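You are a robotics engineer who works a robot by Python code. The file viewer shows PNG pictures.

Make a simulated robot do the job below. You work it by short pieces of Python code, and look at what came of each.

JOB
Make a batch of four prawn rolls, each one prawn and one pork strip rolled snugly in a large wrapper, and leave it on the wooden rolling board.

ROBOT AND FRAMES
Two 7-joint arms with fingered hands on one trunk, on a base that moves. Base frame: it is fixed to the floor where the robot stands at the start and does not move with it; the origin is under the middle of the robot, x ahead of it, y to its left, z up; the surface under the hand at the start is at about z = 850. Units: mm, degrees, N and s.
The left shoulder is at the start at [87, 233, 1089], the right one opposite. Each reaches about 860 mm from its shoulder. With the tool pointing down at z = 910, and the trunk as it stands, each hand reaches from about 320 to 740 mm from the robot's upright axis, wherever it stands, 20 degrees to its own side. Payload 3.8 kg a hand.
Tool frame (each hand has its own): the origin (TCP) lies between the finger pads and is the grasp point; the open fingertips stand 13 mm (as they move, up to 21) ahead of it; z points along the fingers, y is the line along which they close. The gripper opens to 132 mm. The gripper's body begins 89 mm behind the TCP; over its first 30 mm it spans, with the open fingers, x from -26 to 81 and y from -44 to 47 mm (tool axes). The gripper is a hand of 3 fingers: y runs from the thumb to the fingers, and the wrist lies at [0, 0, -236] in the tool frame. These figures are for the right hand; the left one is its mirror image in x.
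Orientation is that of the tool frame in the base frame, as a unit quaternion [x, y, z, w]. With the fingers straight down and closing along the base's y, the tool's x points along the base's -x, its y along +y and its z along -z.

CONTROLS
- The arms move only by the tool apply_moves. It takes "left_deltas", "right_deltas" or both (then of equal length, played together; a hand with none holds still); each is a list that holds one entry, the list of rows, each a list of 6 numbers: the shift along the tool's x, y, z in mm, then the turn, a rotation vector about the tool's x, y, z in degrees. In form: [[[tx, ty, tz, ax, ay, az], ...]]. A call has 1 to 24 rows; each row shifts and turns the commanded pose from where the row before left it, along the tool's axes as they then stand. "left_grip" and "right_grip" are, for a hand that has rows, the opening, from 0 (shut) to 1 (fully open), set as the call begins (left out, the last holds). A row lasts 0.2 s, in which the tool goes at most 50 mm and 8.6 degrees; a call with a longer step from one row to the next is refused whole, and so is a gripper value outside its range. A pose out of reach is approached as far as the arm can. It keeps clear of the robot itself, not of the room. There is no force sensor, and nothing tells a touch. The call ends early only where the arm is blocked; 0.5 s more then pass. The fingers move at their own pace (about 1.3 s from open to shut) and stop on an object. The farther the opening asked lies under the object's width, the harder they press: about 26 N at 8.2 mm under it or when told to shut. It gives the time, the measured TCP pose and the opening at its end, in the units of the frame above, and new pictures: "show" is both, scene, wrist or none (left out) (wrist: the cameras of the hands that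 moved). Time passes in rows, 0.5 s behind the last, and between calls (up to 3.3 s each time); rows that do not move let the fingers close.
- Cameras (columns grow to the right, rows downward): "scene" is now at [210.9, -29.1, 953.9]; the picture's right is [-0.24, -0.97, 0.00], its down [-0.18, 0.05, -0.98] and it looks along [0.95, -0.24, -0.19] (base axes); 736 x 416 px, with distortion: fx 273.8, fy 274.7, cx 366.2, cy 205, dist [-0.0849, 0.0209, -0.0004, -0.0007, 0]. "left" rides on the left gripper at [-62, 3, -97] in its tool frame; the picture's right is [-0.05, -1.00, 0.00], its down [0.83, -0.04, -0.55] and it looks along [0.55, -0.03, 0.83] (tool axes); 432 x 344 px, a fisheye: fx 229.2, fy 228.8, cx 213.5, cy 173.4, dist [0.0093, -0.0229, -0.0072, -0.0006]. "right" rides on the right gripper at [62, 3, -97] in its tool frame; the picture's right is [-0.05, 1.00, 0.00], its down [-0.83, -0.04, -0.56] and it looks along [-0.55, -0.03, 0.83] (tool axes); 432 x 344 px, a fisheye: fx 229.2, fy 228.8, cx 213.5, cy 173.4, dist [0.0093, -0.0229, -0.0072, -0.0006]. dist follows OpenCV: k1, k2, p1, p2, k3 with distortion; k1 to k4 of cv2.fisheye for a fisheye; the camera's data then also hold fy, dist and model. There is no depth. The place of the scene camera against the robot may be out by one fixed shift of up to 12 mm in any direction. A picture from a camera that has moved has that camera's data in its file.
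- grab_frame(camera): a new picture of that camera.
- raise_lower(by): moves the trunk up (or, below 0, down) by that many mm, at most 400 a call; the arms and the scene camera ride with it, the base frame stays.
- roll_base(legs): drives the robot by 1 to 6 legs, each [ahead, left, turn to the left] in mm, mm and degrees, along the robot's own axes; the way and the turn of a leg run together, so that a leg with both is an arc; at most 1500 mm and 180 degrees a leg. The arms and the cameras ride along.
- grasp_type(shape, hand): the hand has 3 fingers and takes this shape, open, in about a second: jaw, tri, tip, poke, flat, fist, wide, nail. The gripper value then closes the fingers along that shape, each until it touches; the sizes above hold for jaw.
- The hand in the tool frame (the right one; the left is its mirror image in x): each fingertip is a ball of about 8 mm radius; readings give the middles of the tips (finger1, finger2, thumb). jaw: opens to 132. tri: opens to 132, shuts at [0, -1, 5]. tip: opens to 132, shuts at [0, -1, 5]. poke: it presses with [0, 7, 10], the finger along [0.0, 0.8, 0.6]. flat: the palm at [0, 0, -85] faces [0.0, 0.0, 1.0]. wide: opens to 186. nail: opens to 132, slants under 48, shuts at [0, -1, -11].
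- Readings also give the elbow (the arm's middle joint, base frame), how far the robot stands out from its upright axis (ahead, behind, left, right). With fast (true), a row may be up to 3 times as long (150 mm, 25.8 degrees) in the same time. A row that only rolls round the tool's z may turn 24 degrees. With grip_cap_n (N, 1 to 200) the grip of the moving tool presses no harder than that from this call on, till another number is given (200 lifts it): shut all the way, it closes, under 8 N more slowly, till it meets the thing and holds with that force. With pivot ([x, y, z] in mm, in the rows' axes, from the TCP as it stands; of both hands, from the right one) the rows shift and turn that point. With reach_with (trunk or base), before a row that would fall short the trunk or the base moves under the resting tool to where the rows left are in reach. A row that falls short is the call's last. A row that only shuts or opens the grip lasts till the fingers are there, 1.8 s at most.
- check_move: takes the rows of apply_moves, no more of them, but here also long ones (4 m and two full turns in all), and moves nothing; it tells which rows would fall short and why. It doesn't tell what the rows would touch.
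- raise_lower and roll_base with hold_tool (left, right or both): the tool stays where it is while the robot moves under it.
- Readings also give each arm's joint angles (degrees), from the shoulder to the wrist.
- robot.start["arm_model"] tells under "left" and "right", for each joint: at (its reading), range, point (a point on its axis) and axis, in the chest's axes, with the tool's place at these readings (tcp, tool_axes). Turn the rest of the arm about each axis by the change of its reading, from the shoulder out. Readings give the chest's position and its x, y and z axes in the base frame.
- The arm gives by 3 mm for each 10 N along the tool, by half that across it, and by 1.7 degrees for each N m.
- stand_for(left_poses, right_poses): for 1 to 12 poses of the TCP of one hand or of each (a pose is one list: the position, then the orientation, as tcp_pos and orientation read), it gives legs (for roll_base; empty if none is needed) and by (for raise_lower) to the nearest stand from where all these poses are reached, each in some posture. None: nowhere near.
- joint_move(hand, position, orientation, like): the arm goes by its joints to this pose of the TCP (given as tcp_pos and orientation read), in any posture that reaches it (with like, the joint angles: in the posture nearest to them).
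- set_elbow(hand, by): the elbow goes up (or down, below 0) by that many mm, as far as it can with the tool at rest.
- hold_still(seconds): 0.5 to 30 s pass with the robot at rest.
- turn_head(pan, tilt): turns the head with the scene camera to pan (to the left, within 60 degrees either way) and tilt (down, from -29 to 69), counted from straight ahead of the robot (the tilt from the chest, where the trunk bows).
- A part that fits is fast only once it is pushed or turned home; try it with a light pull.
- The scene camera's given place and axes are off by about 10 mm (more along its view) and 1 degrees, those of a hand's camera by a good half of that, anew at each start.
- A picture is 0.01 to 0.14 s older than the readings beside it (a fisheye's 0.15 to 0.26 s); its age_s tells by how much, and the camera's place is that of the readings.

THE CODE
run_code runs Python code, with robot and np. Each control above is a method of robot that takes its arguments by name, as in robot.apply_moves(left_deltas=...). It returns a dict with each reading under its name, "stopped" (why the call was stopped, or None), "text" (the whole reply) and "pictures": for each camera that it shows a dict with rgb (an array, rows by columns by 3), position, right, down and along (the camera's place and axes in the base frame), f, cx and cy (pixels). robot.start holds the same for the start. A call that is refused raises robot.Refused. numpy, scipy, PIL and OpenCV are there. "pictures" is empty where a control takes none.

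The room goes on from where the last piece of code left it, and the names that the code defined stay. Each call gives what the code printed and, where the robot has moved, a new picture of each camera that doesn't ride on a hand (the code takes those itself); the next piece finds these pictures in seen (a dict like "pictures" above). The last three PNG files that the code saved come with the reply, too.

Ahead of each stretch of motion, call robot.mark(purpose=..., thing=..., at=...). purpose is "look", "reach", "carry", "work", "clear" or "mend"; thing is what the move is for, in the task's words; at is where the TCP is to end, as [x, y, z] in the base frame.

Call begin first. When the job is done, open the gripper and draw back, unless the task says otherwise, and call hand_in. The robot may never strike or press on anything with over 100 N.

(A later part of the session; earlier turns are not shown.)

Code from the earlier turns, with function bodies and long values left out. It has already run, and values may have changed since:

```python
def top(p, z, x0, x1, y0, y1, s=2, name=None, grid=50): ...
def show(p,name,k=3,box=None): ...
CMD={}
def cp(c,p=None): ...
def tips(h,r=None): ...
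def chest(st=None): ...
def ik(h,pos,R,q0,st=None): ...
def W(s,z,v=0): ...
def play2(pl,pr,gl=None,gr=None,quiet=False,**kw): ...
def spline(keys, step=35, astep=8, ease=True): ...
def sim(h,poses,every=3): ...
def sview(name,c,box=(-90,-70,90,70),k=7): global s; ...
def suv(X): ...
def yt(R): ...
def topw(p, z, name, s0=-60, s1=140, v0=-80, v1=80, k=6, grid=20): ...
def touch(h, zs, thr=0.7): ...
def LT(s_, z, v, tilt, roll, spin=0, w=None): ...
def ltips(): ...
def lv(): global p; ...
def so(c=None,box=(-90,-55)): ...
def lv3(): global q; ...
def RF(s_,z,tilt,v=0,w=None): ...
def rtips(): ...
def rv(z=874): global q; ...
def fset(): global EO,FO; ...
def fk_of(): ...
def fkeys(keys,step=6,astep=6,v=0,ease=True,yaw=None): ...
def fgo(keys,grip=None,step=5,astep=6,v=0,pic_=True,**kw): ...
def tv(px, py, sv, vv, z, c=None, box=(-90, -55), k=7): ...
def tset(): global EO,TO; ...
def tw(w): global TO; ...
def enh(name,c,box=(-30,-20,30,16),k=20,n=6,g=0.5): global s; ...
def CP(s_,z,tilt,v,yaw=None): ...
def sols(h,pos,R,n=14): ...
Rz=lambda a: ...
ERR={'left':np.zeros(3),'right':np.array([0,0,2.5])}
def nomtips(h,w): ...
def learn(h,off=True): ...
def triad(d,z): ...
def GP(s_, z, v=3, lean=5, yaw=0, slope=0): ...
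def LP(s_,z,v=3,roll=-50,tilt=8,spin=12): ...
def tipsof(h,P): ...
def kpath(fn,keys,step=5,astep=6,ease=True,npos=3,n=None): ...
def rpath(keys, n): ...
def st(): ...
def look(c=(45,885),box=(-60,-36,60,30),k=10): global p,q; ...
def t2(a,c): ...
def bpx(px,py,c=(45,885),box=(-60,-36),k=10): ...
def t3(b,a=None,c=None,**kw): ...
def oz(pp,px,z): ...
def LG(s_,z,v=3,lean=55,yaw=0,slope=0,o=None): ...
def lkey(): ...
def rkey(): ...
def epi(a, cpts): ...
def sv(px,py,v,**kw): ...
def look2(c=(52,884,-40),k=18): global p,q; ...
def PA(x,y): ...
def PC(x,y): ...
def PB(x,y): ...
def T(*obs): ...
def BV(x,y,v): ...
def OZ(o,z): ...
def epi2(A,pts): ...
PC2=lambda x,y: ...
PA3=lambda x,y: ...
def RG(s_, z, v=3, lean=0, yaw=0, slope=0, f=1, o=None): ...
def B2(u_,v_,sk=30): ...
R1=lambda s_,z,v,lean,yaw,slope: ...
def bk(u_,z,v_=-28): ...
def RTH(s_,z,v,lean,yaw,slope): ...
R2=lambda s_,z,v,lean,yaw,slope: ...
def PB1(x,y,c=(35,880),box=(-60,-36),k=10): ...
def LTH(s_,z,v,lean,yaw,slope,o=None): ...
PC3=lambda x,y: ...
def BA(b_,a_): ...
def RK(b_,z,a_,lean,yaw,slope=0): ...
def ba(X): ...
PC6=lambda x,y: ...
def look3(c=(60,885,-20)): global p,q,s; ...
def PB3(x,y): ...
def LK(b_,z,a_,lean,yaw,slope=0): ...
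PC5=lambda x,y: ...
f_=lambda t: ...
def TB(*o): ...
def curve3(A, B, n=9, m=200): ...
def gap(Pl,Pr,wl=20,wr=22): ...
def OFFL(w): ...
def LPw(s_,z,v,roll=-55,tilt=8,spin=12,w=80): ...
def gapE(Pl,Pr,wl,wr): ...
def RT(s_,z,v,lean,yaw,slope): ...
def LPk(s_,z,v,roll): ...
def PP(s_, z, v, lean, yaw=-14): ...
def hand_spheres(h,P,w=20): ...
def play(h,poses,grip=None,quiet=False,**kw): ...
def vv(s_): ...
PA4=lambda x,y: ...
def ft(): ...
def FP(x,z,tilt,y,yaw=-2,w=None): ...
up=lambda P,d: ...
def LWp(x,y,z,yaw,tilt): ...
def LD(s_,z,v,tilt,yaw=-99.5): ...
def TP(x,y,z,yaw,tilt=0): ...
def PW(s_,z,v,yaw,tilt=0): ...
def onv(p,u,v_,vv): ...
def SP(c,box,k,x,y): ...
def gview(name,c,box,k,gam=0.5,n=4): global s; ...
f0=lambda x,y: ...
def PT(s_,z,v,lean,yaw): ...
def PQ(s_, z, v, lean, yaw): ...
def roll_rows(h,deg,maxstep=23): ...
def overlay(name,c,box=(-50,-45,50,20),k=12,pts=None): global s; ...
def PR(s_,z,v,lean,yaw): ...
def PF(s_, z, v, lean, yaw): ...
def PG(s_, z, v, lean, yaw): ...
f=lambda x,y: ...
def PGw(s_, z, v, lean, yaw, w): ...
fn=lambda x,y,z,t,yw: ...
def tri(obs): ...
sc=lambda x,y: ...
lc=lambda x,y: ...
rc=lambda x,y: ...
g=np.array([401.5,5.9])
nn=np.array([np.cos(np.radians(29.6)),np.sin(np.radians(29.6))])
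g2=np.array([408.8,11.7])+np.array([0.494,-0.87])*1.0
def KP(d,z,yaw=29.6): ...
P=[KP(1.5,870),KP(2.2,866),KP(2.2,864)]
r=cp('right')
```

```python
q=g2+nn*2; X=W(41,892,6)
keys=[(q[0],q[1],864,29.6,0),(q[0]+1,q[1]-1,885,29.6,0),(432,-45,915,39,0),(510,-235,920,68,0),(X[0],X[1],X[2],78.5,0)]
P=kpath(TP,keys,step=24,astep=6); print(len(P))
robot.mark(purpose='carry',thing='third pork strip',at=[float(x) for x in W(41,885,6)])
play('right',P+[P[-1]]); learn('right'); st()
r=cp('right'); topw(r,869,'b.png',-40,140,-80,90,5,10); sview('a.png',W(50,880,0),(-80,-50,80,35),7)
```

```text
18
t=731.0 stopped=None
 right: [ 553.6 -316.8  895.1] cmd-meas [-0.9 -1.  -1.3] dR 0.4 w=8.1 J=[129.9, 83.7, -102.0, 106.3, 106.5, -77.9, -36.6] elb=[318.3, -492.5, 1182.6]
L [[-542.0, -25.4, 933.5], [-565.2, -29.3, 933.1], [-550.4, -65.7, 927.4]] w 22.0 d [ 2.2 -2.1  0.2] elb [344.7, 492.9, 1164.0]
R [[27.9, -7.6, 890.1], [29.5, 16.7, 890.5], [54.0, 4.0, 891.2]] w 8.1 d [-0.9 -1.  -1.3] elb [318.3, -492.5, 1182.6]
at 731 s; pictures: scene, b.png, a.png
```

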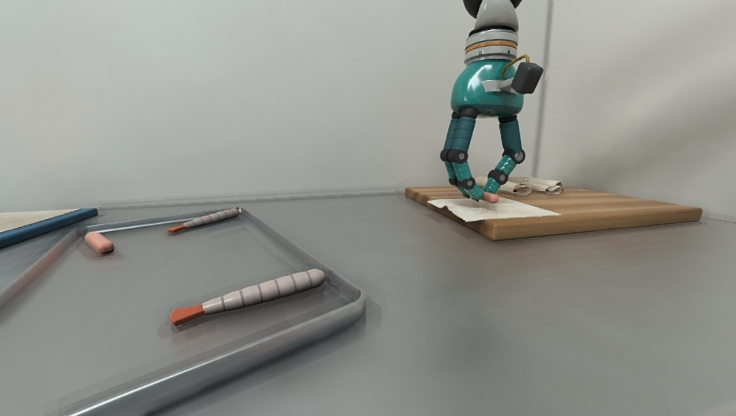

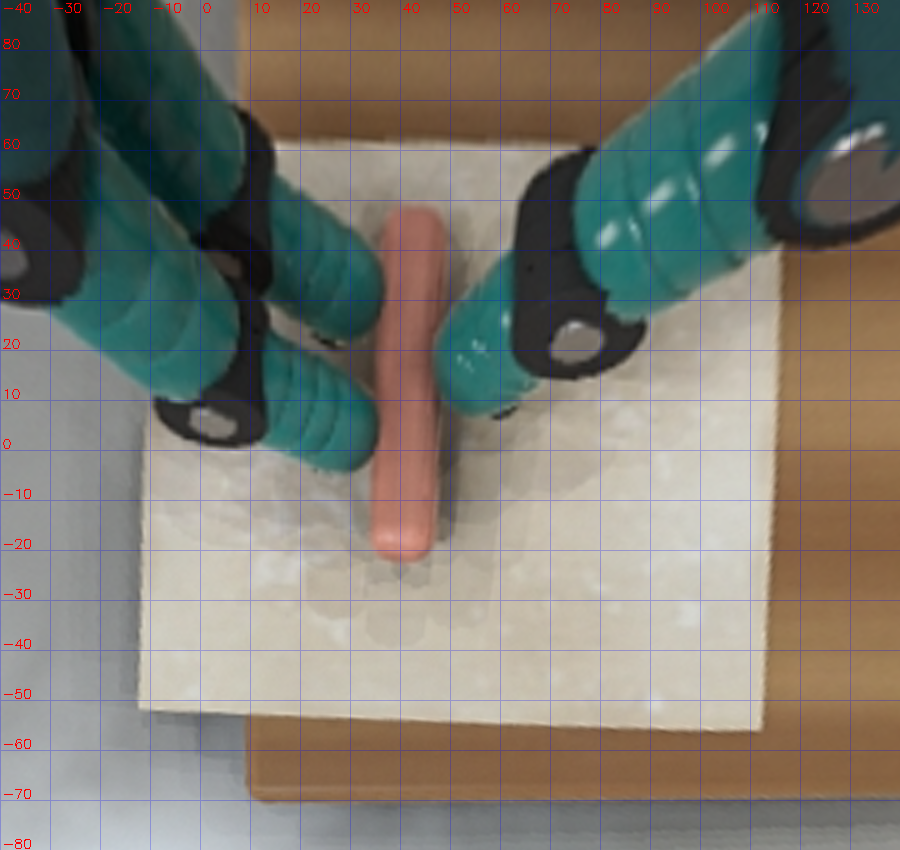

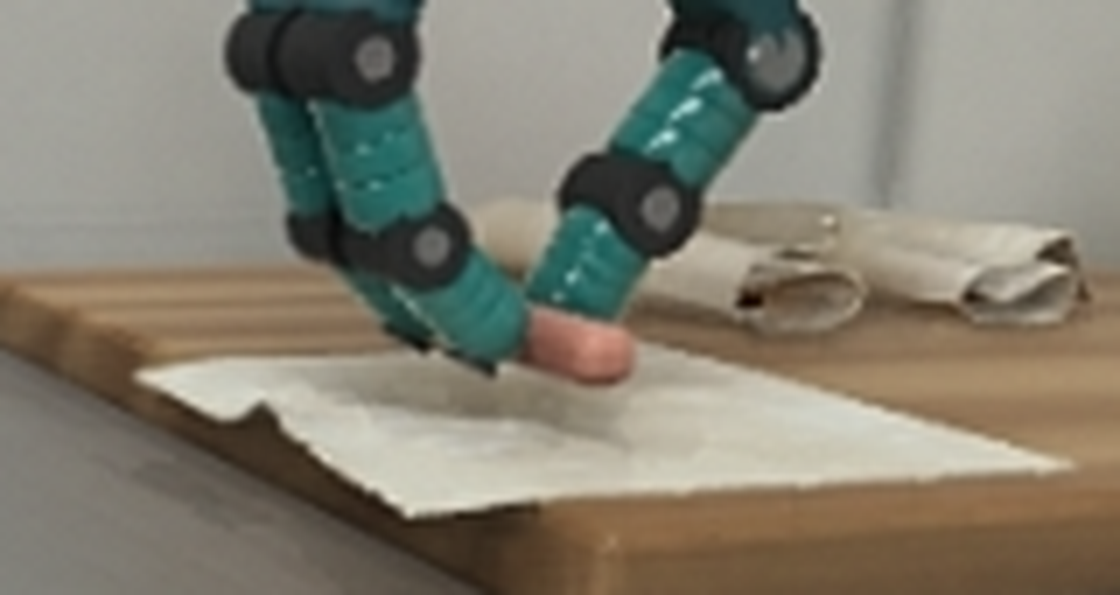

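```python
P=[PW(40.3,887,5.5,78.5),PW(39.5,882.5,5.5,78.5),PW(39.5,880.8,5.5,78.5)]
play('right',P); st()
robot.mark(purpose='clear',thing='third pork strip',at=[float(x) for x in W(35,915,0)])
P=[PW(39.5,881,5.5,78.5),PW(39.5,882,5.5,78.5),PW(39.5,888,5.5,78.5),PW(38,900,4,78),PW(34,912,0,76.5)]
play('right',P+[P[-1]],20/132,grip_cap_n=200)
r=cp('right'); topw(r,874,'b.png',-40,140,-80,90,5,10); s=cp('scene'); top(s,859,400,500,-120,20,6,'a.png',10)
```

```text
t=732.0 stopped=None
 right: [ 556.2 -314.9  885. ] cmd-meas [-1.5 -1.2 -1. ] dR 0.4 w=8.1 J=[128.9, 83.0, -102.2, 106.1, 105.8, -76.7, -36.2] elb=[321.7, -490.0, 1177.5]
L [[-541.9, -25.4, 933.5], [-565.1, -29.3, 933.1], [-550.3, -65.6, 927.4]] w 22.0 d [ 2.2 -2.   0.2] elb [344.7, 492.9, 1164.0]
R [[25.6, -5.3, 880.0], [27.3, 19.0, 880.4], [51.7, 6.2, 881.1]] w 8.1 d [-1.5 -1.2 -1. ] elb [321.7, -490.0, 1177.5]
t=734.3 stopped=None
 right: [ 551.1 -310.3  916.7] cmd-meas [-0.9  0.5 -1.5] dR 0.4 w=19.3 J=[132.4, 83.7, -101.7, 106.9, 107.9, -79.9, -33.6] elb=[312.9, -489.2, 1194.1]
at 734 s; pictures: scene, b.png, a.png
```

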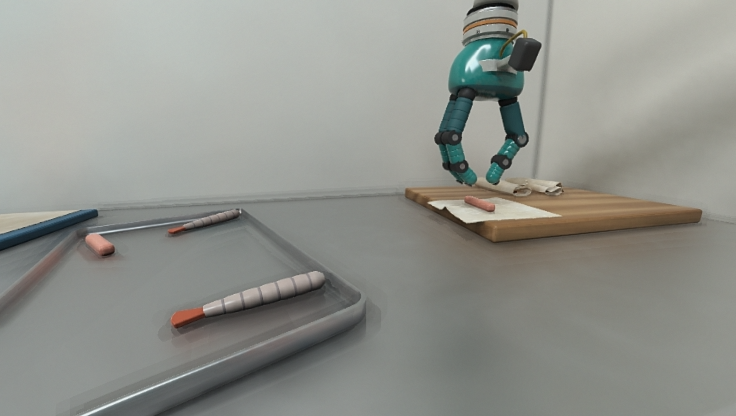

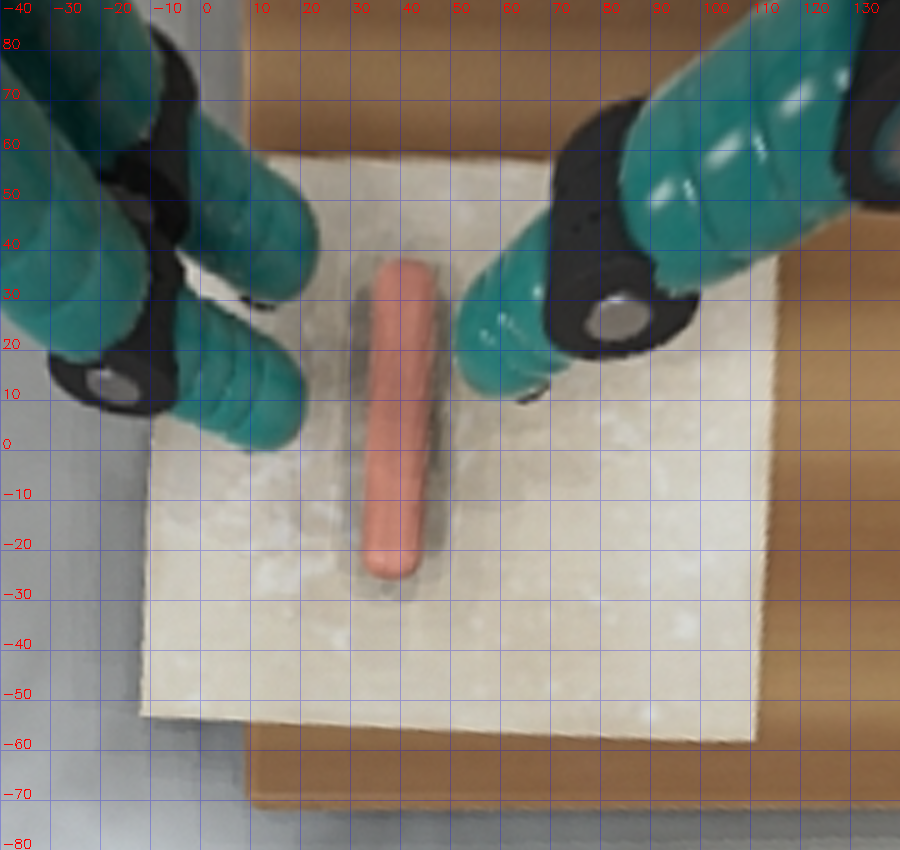

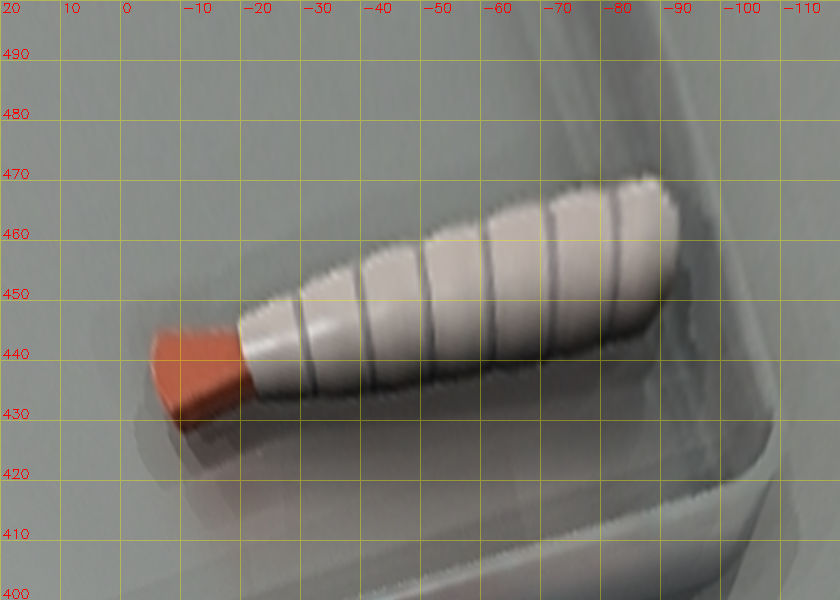

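```python
Tt,Rr=CMD['right']; c=Tt-ERR['right']+Rr.apply([0,-0.5,4.5])
keys=[(c[0],c[1],c[2],76.5,0),(515,-200,918,50,0),(462,-85,905,18,0),(450,-59,884,12,0)]
P=kpath(TP,keys,step=26,astep=7.5); print(len(P))
robot.mark(purpose='reach',thing='third prawn',at=[450,-59,868])
play('right',P+[P[-1]],30/132); learn('right'); print(np.array(tips('right')).round(1))
r=cp('right'); top(r,859,390,510,-120,20,6,'b.png',10)
```

```text
12
t=737.3 stopped=None
 right: [450.2 -58.3 888.1] cmd-meas [-0.6 -1.6 -0.9] dR 0.4 w=29.0 J=[143.2, 49.9, -103.3, 121.2, 110.3, -64.8, 76.3] elb=[412.4, -329.1, 1243.0]
[[470.4 -41.5 883.5]
 [476.  -64.9 883.1]
 [426.5 -62.5 884.1]]
at 737 s; pictures: scene, b.png
```

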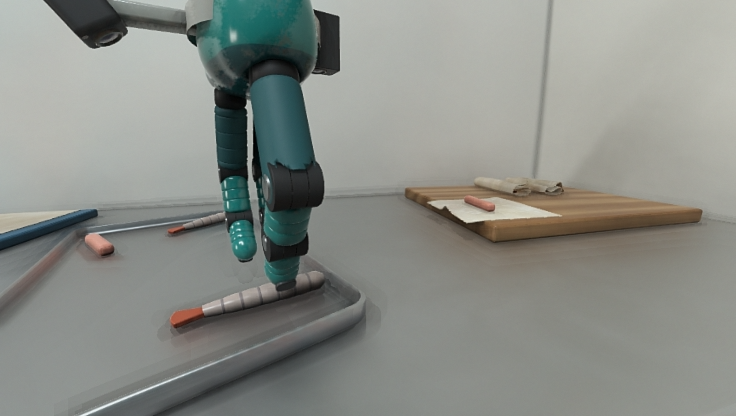

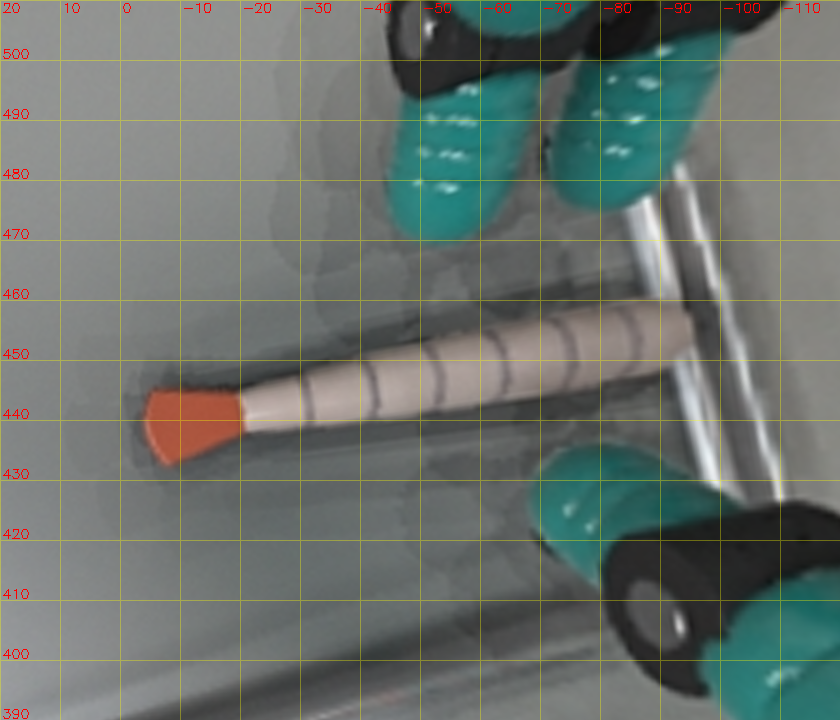

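```python
P=[TP(449,-58.7,876,10.8),TP(448.8,-58.7,868,10.4),TP(448.8,-58.7,864,10.4)]
play('right',P); print(np.array(tips('right')).round(1))
play('right',[P[-1]]*4,0,grip_cap_n=4.5); print(np.array(tips('right')).round(1))
r=cp('right'); top(r,859,390,510,-120,20,6,'b.png',10)
```

```text
t=738.2 stopped=None
 right: [450.4 -59.6 869.1] cmd-meas [-1.7 -0.6 -1.5] dR 0.2 w=29.0 J=[141.4, 48.9, -104.7, 121.6, 107.5, -63.0, 78.9] elb=[417.7, -329.6, 1229.7]
[[471.  -43.2 864.5]
 [476.  -66.8 864.1]
 [426.6 -63.3 865.1]]
t=739.8 stopped=None
 right: [450.5 -59.6 869.3] cmd-meas [-1.8 -0.6 -1.7] dR 0.2 w=6.8 J=[141.4, 48.9, -104.7, 121.7, 107.4, -63.0, 78.9] elb=[417.7, -329.6, 1229.7]
[[459.3 -46.7 864.2]
 [462.9 -69.3 863.6]
 [437.7 -62.4 865.6]]
at 740 s; pictures: scene, b.png
```

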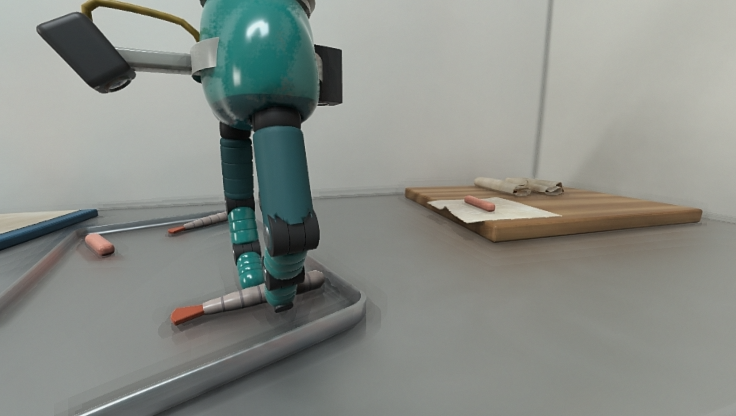

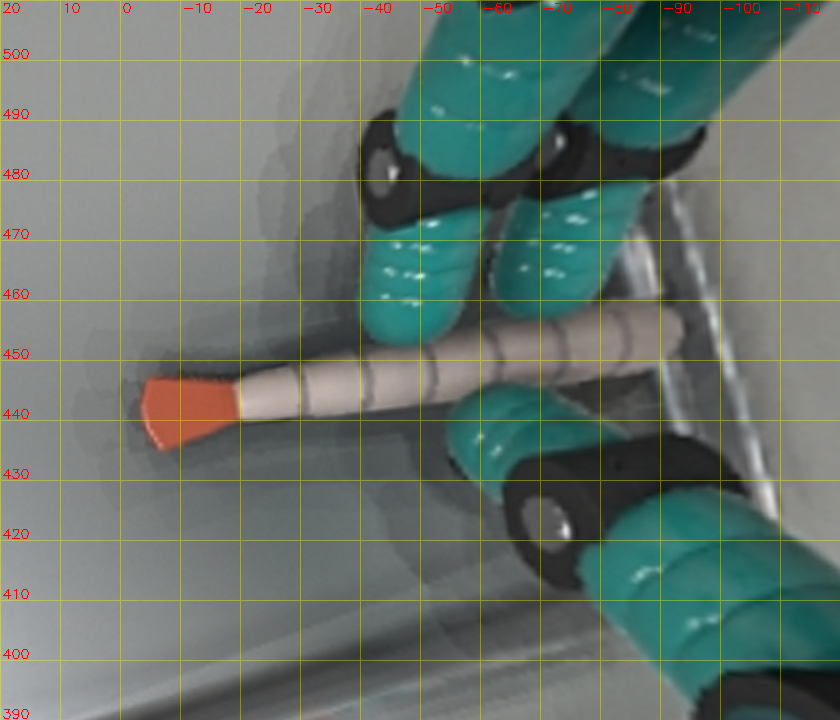

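```python
X=W(57,897,15)
keys=[(448.8,-58.7,864,10.4,0),(449,-58,885,10.4,0),(468,-105,912,24,3),(530,-265,918,65,16),(X[0],X[1],X[2],78.5,21)]
P=kpath(TP,keys,step=24,astep=6); print(len(P))
robot.mark(purpose='carry',thing='third prawn',at=[float(x) for x in W(56,889,15)])
play('right',P+[P[-1]]); learn('right'); st()
r=cp('right'); topw(r,874,'b.png',-40,140,-80,90,5,10); sview('a.png',W(50,880,0),(-80,-50,80,35),7)
```

```text
15
t=743.3 stopped=None
 right: [ 561.7 -335.3  902.8] cmd-meas [-0.6 -1.8 -2.3] dR 0.2 w=6.3 J=[121.4, 93.6, -98.0, 100.9, 122.0, -67.1, -56.9] elb=[268.6, -527.2, 1168.2]
L [[-541.9, -25.4, 933.6], [-565.0, -29.3, 933.2], [-550.2, -65.6, 927.5]] w 22.0 d [ 2.2 -1.9  0.1] elb [346.0, 494.7, 1164.2]
R [[45.4, 4.3, 902.0], [46.5, 27.1, 901.2], [68.8, 15.0, 894.7]] w 6.3 d [-0.6 -1.8 -2.3] elb [268.6, -527.2, 1168.2]
at 743 s; pictures: scene, b.png, a.png
```

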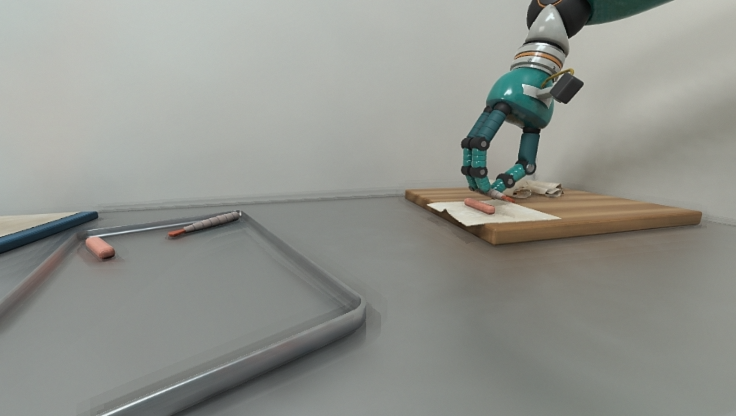

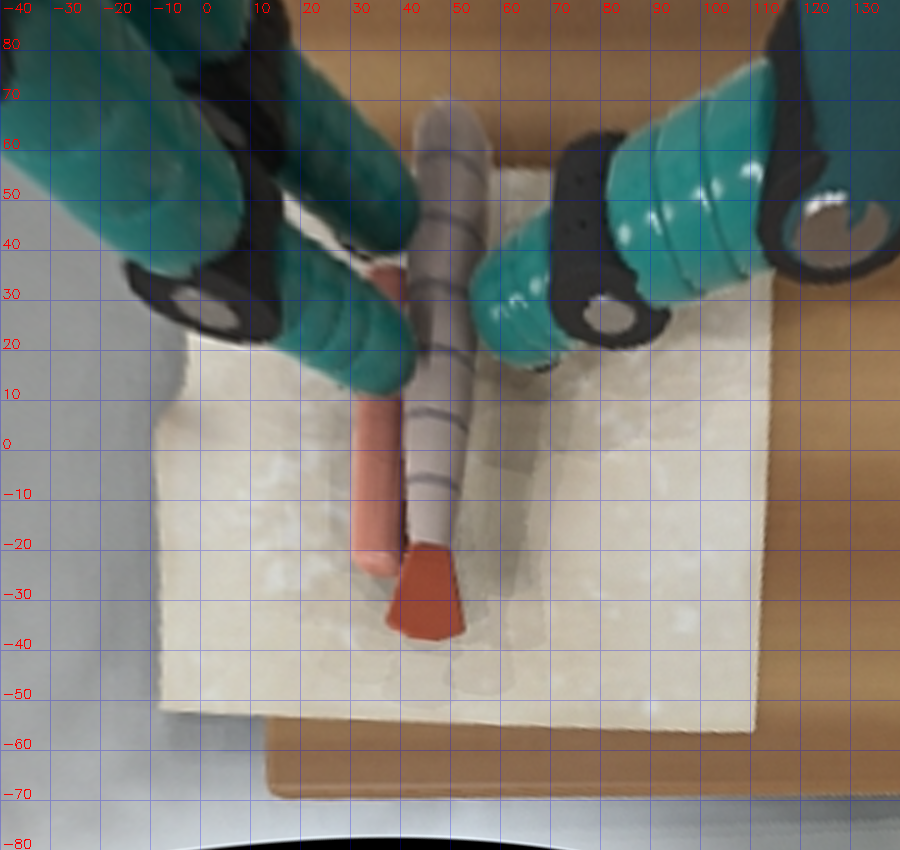

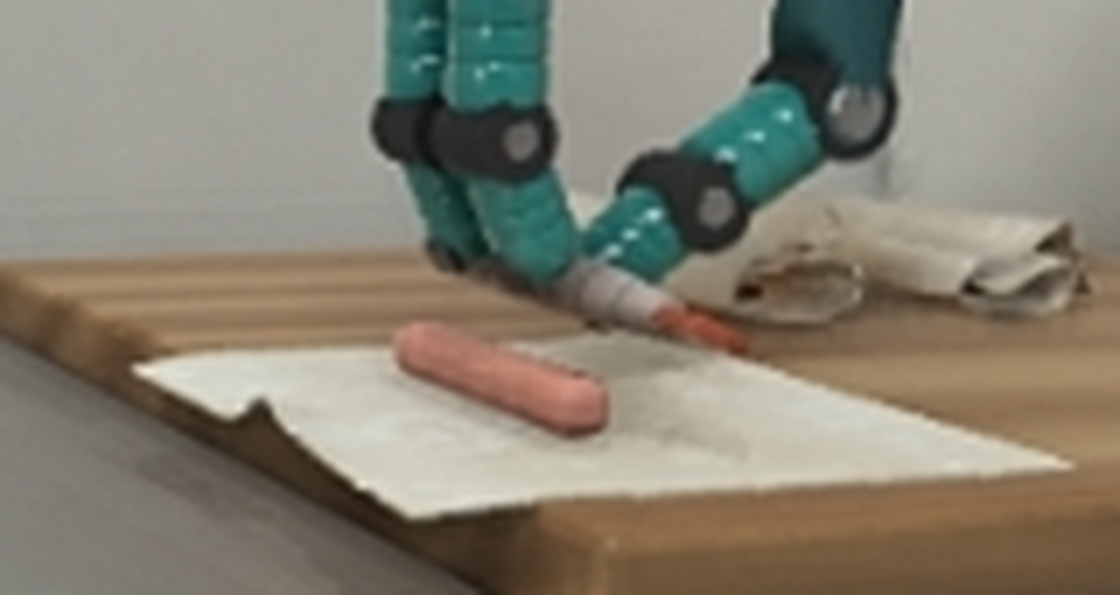

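```python
P=[PP(56.3,891,14.5,21,-2),PP(55.8,886,14.5,21,-2),PP(55.8,884.3,14.5,21,-2)]
play('right',P); st()
robot.mark(purpose='clear',thing='third prawn',at=[float(x) for x in W(50,910,10)])
P=[PP(55.8,884.6,14.5,21,-2),PP(56,886,14.5,21,-2),PP(57,892,14.5,20,-2),PP(55,902,13,15,-2),PP(48,910,10,8,-2)]
play('right',P+[P[-1]],17/132,grip_cap_n=200)
r=cp('right'); topw(r,874,'b.png',-40,140,-80,90,5,10); sview('a.png',W(50,880,0),(-80,-50,80,35),7)
```

```text
t=744.1 stopped=None
 right: [ 562.4 -334.6  891.3] cmd-meas [-1.6 -1.5 -5. ] dR 0.5 w=6.9 J=[119.9, 93.4, -98.1, 101.4, 121.5, -65.2, -57.0] elb=[270.3, -523.1, 1164.3]
L [[-541.9, -25.7, 933.6], [-565.0, -29.6, 933.2], [-550.2, -65.9, 927.5]] w 22.0 d [ 2.5 -2.   0.1] elb [346.0, 494.7, 1164.2]
R [[44.5, 4.9, 890.5], [44.8, 27.6, 891.5], [68.0, 15.5, 883.1]] w 6.9 d [-1.6 -1.5 -5. ] elb [270.3, -523.1, 1164.3]
t=746.5 stopped=None
 right: [ 558.7 -327.6  913.3] cmd-meas [-0.8  0.9 -1.1] dR 0.3 w=16.2 J=[131.7, 88.4, -102.9, 103.9, 112.9, -75.0, -44.4] elb=[293.1, -506.8, 1187.1]
at 746 s; pictures: scene, b.png, a.png
```

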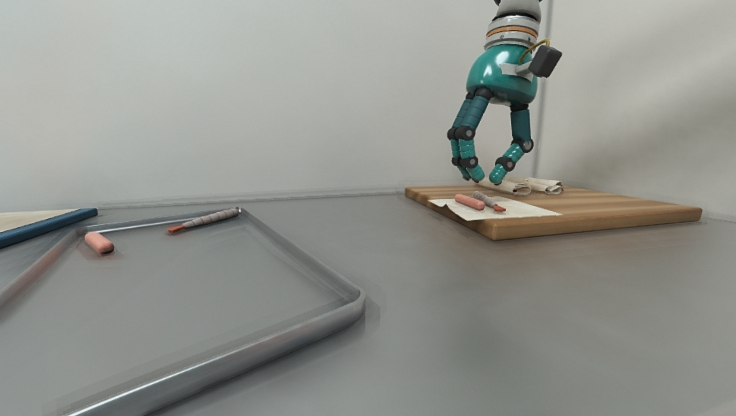

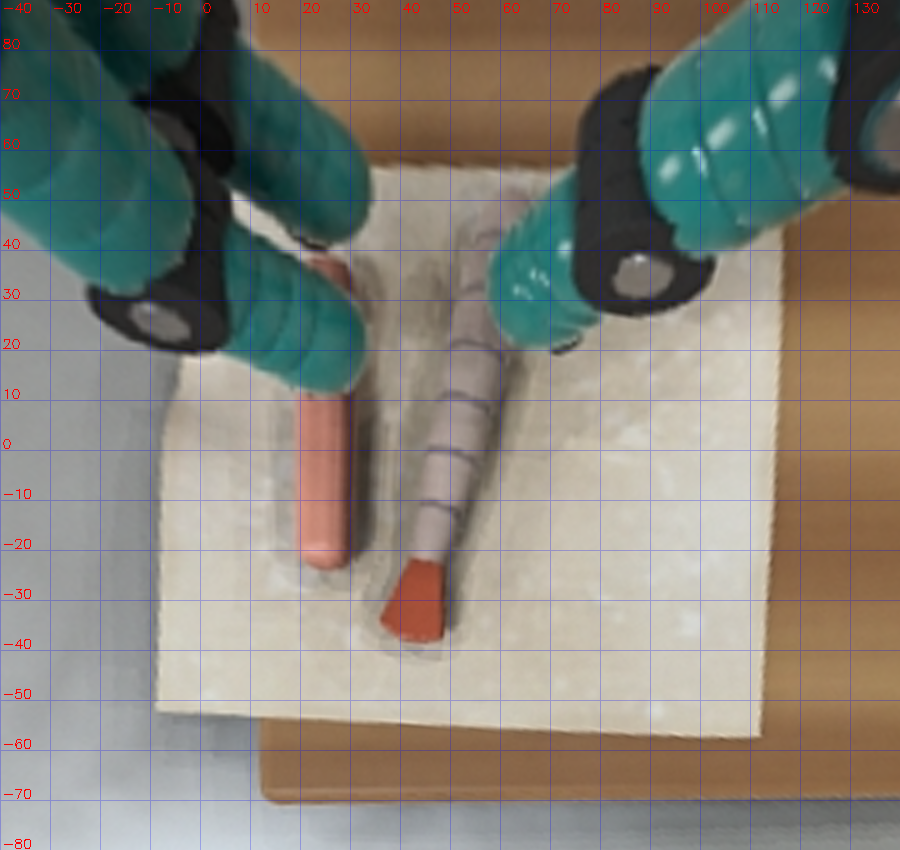

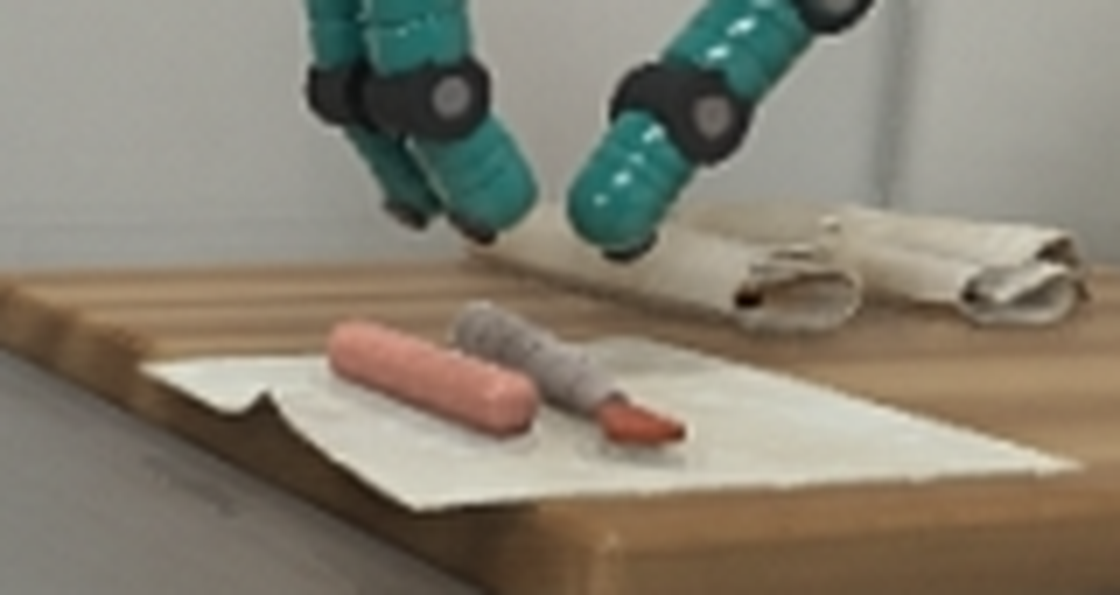

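```python
learn('right')
Tt,Rr=CMD['right']; c=suv(Tt-ERR['right']+Rr.apply([0,-0.5,4.5]))
P=kpath(PP,[(c[0],c[2],c[1],8,-2),(42,898,12,2,-2),(40.5,888,12,0,-2),(40.5,880.2,12,0,-2)],step=9)
robot.mark(purpose='mend',thing='third pork strip and prawn',at=[float(x) for x in W(45.5,885,12)])
play('right',P+[P[-1]],46/132); st()
r=cp('right'); topw(r,874,'b.png',-40,140,-80,90,5,10)
```

```text
t=747.8 stopped=None
 right: [ 563.2 -315.1  883.8] cmd-meas [-2.2 -1.1 -0.2] dR 0.3 w=44.6 J=[130.4, 81.9, -104.4, 104.5, 106.4, -76.0, -37.1] elb=[324.3, -486.6, 1186.3]
L [[-541.8, -25.2, 933.5], [-564.9, -29.2, 933.1], [-550.1, -65.5, 927.4]] w 22.0 d [ 2.1 -1.8  0.2] elb [348.0, 494.2, 1161.0]
R [[6.7, 1.7, 878.9], [7.6, 26.3, 879.0], [69.4, 11.5, 880.2]] w 44.6 d [-2.2 -1.1 -0.2] elb [324.3, -486.6, 1186.3]
at 748 s; pictures: scene, b.png
```

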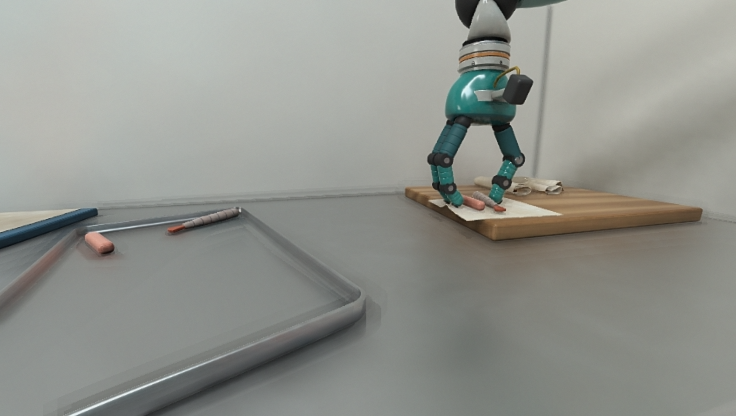

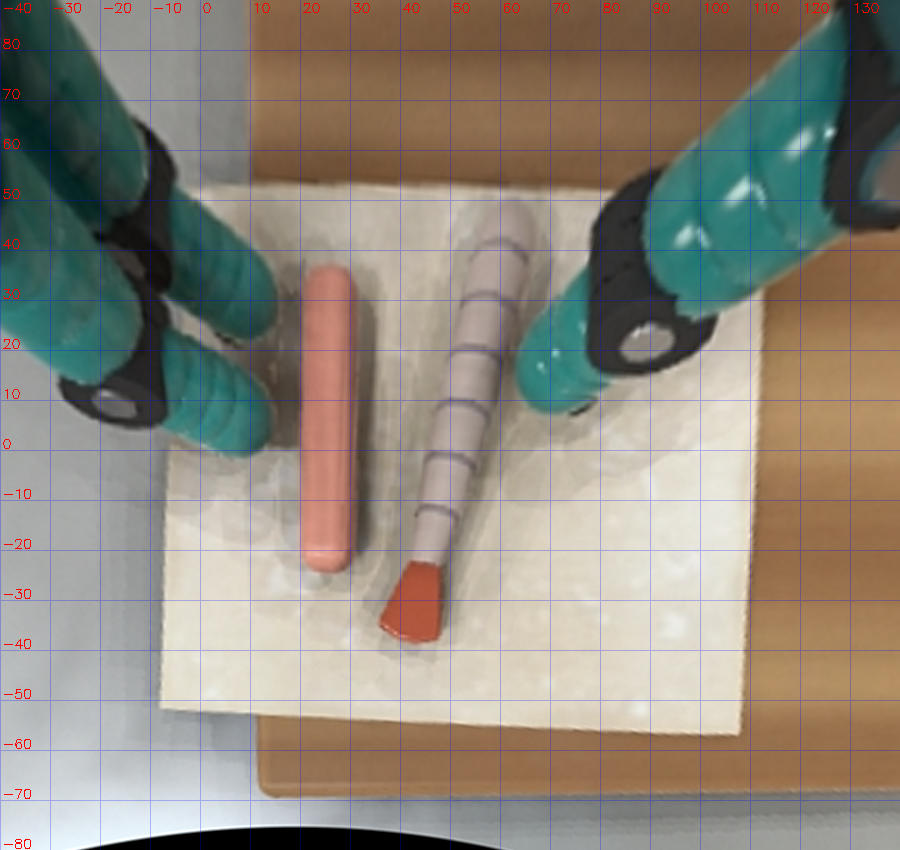

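```python
learn('right')
P=[PP(s_,880.4,12.5,0,-2) for s_ in (40,42,44,45.3,45.5,45.5)]
play('right',P,21/132,grip_cap_n=2); st()
r=cp('right'); topw(r,874,'b.png',-40,140,-80,90,5,10); sview('a.png',W(50,880,0),(-80,-50,80,35),7)
```

```text
t=749.4 stopped=None
 right: [ 561.7 -322.   885.7] cmd-meas [-2.4 -1.3 -1. ] dR 0.3 w=21.6 J=[130.3, 82.9, -104.3, 104.7, 106.3, -76.2, -38.0] elb=[320.7, -490.2, 1182.9]
L [[-541.9, -25.4, 933.5], [-565.0, -29.3, 933.1], [-550.2, -65.6, 927.4]] w 22.0 d [ 2.2 -1.9  0.2] elb [348.0, 494.2, 1161.0]
R [[26.0, 1.7, 880.7], [26.0, 26.0, 880.7], [64.8, 11.9, 881.5]] w 21.6 d [-2.4 -1.3 -1. ] elb [320.7, -490.2, 1182.9]
at 751 s; pictures: scene, b.png, a.png
```

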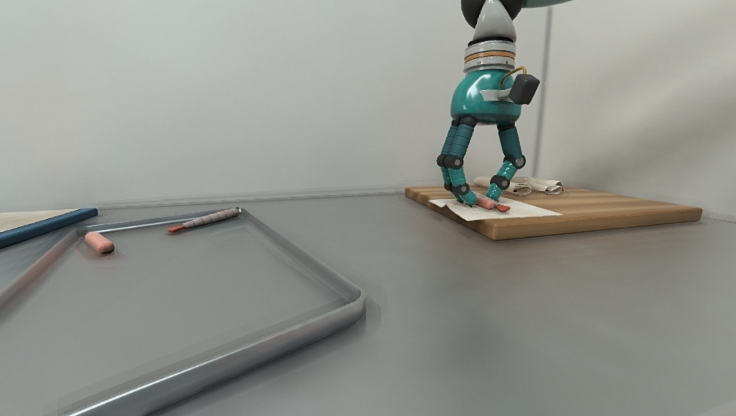

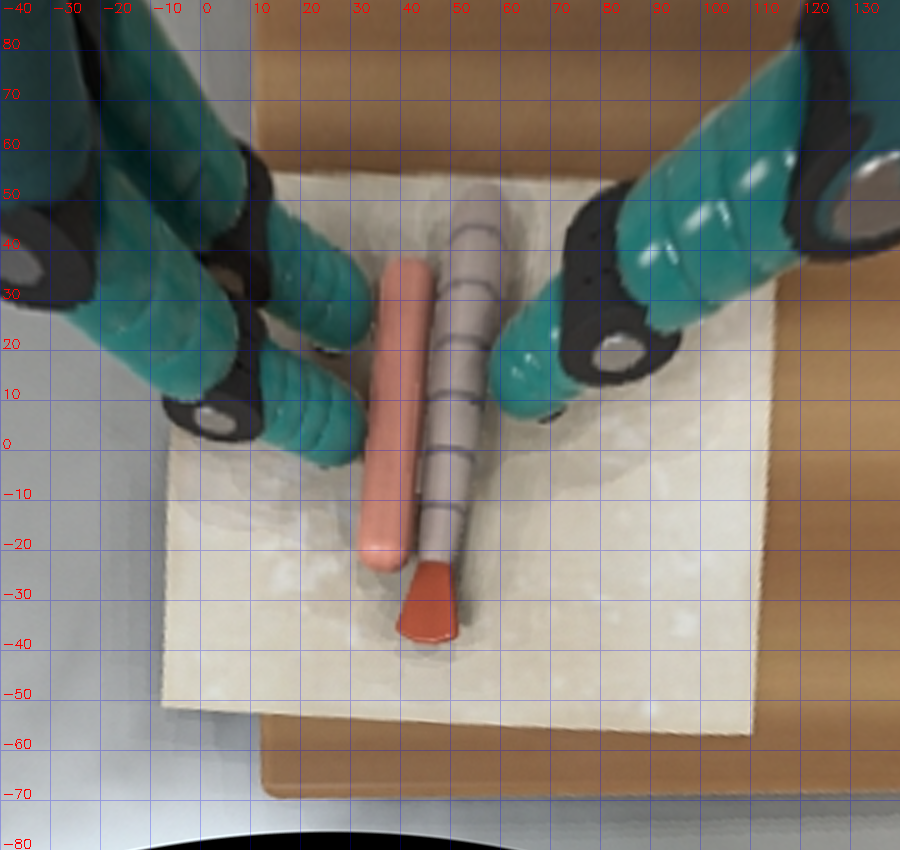

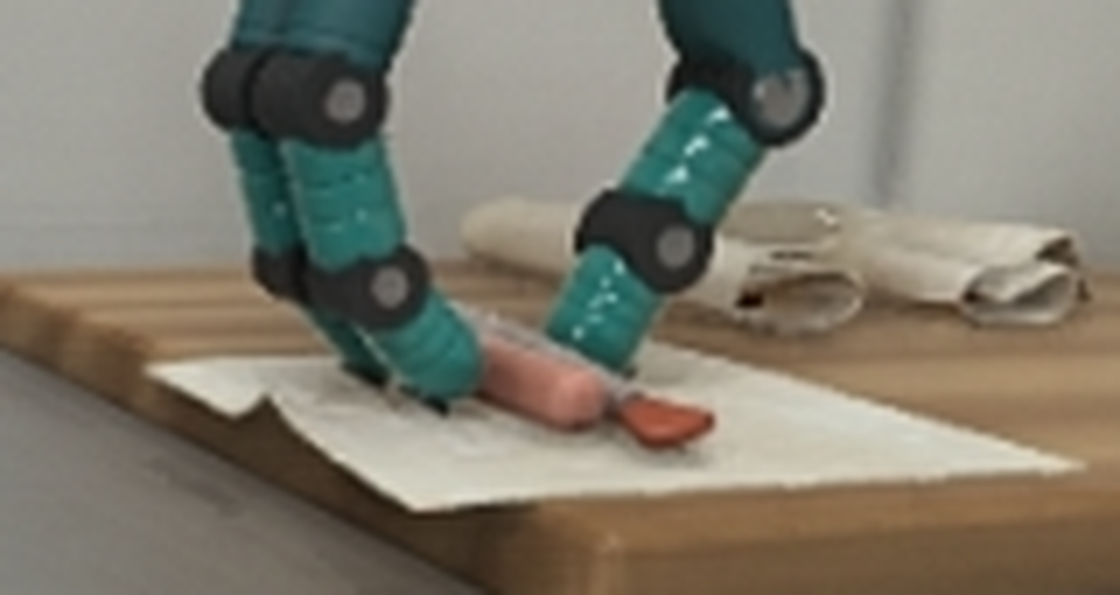

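```python
P=[PP(46,880.5,11,0,-1),PP(46.7,880.5,9.5,0,0.3),PP(46.7,880.3,9,0,0.5)]
play('right',P,quiet=True)
robot.mark(purpose='reach',thing='edge of third wrapper',at=[float(x) for x in W(2,876,3)])
P=[PP(46.7,880.5,9,0,0.5),PP(46.7,882,9,0,0.5),PP(46.7,889,9,0,0.5),PP(44,899,8,-3,0),PP(36,905,7,-9,-1)]
play('right',P+[P[-1]],29/132,grip_cap_n=200); learn('right'); st()
r=cp('right'); topw(r,869,'b.png',-40,140,-80,90,5,10); topw(r,875,'c.png',-40,140,-80,90,5,10); sview('a.png',W(50,880,0),(-80,-50,80,35),7)
```

```text
t=756.5 stopped=None
 right: [ 558.1 -312.6  909.9] cmd-meas [-2.5  0.3 -0.7] dR 0.6 w=28.3 J=[135.6, 77.3, -106.2, 104.9, 104.5, -83.8, -32.4] elb=[340.1, -465.0, 1205.1]
L [[-539.7, -26.2, 932.3], [-562.8, -30.1, 932.0], [-548.0, -66.5, 926.4]] w 22.0 d [3.4 0.1 1.3] elb [345.1, 492.0, 1162.0]
R [[13.9, -3.9, 901.1], [15.5, 20.6, 901.3], [60.4, 7.2, 909.1]] w 28.3 d [-2.5  0.3 -0.7] elb [340.1, -465.0, 1205.1]
at 757 s; pictures: scene, b.png, c.png, a.png
```

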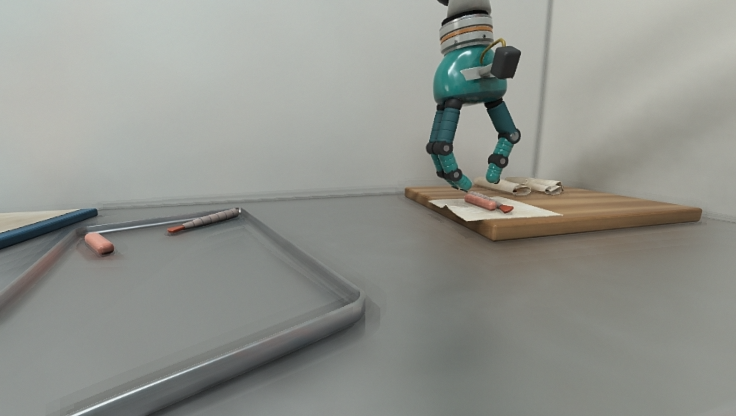

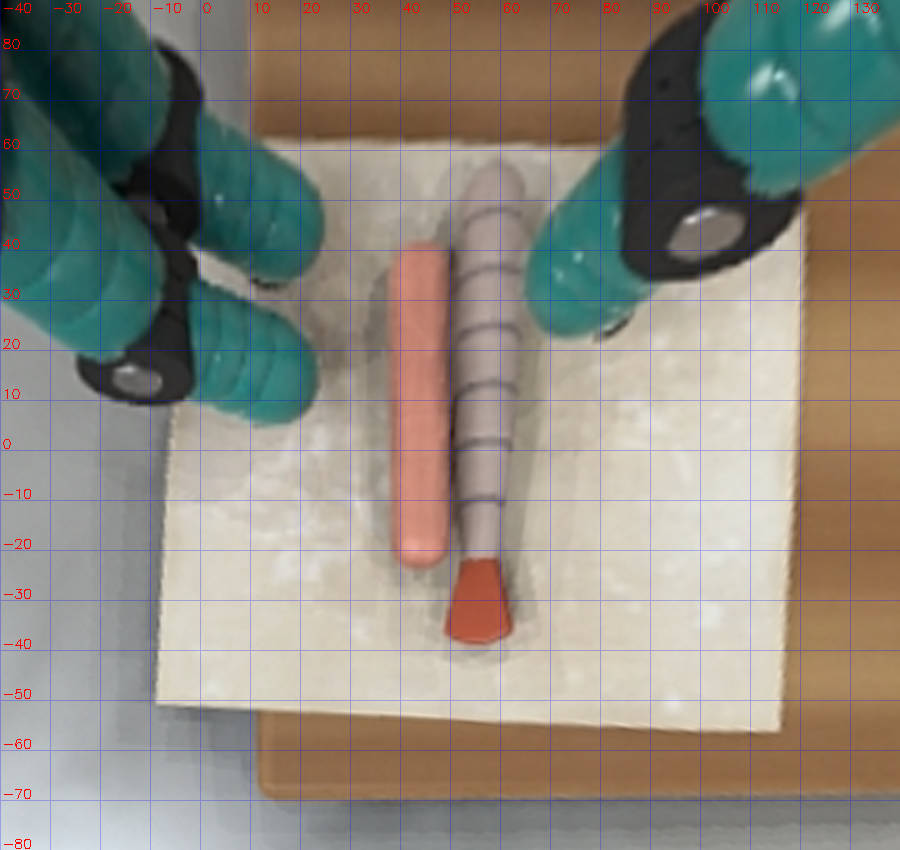

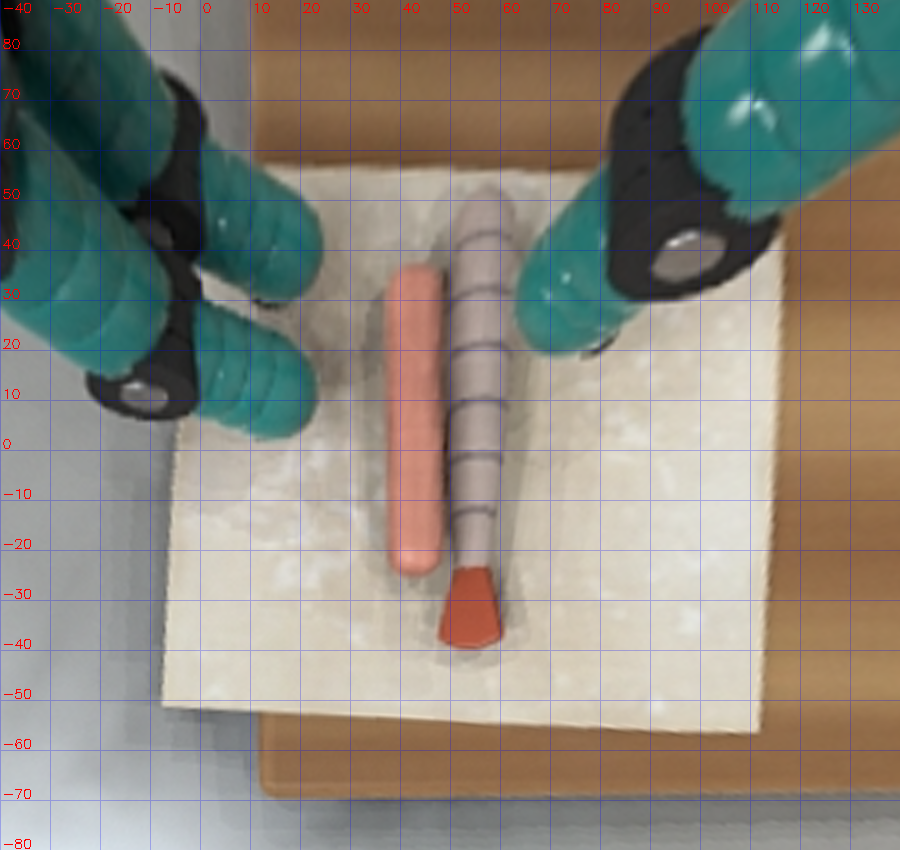

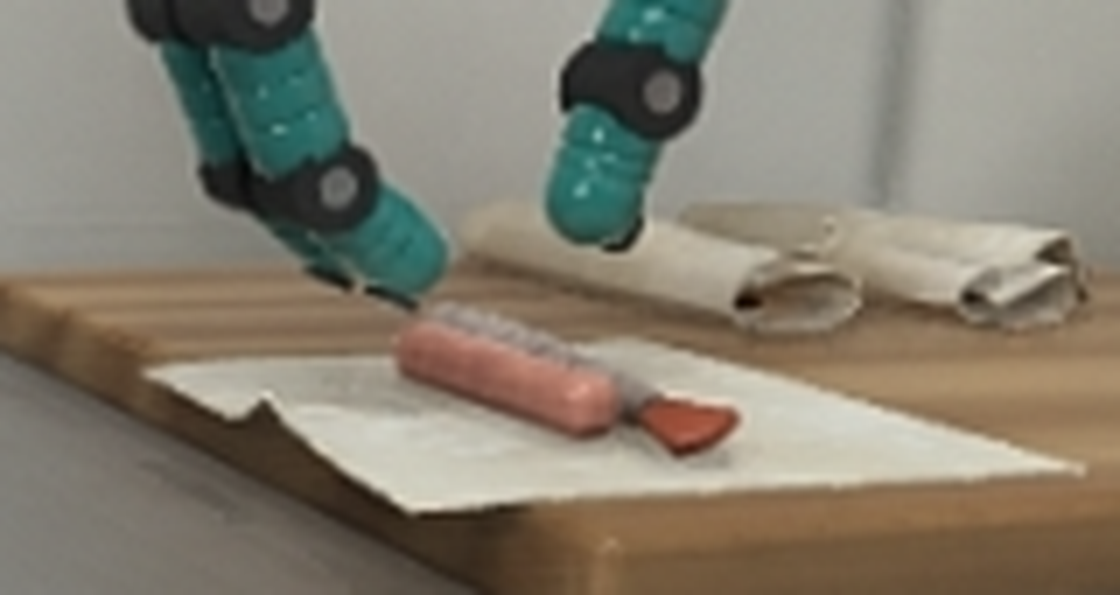

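```python
Tr=np.array([suv(x) for x in tips('right')]); F=(Tr[0]+Tr[1])/2
fg=lambda s_,z,v,lean,yaw: PGw(s_,z,v,lean,yaw,21)
keys=[(F[0]+3.5,F[2]+0.6,F[1],-9,-1),(-8,895,5,-20,-2),(-21,880,3.5,-29,-2.5),(-22.5,868,3.5,-32,-2.5),(-16,861.3,3.5,-32,-2.5),(-8,860.7,3.5,-32,-2.5)]
P=kpath(fg,keys,step=7,astep=5); print(len(P))
play('right',P+[P[-1]],21/132); st()
r=cp('right'); show(r,'b.png',2); sview('a.png',W(20,880,0),(-80,-50,80,35),7)
```

```text
13
t=759.5 stopped=None
 right: [ 557.4 -281.5  874.7] cmd-meas [-1.4  0.4 -0.5] dR 0.3 w=20.9 J=[133.8, 56.1, -111.6, 99.5, 99.3, -94.4, -18.0] elb=[415.1, -378.6, 1193.6]
L [[-540.1, -26.2, 932.2], [-563.2, -30.1, 931.8], [-548.4, -66.5, 926.1]] w 22.0 d [ 3.3 -0.3  1.5] elb [346.3, 492.6, 1163.5]
R [[-6.7, -9.3, 860.9], [-6.3, 15.0, 860.5], [23.7, 1.0, 881.5]] w 20.9 d [-1.4  0.4 -0.5] elb [415.1, -378.6, 1193.6]
at 759 s; pictures: scene, b.png, a.png
```

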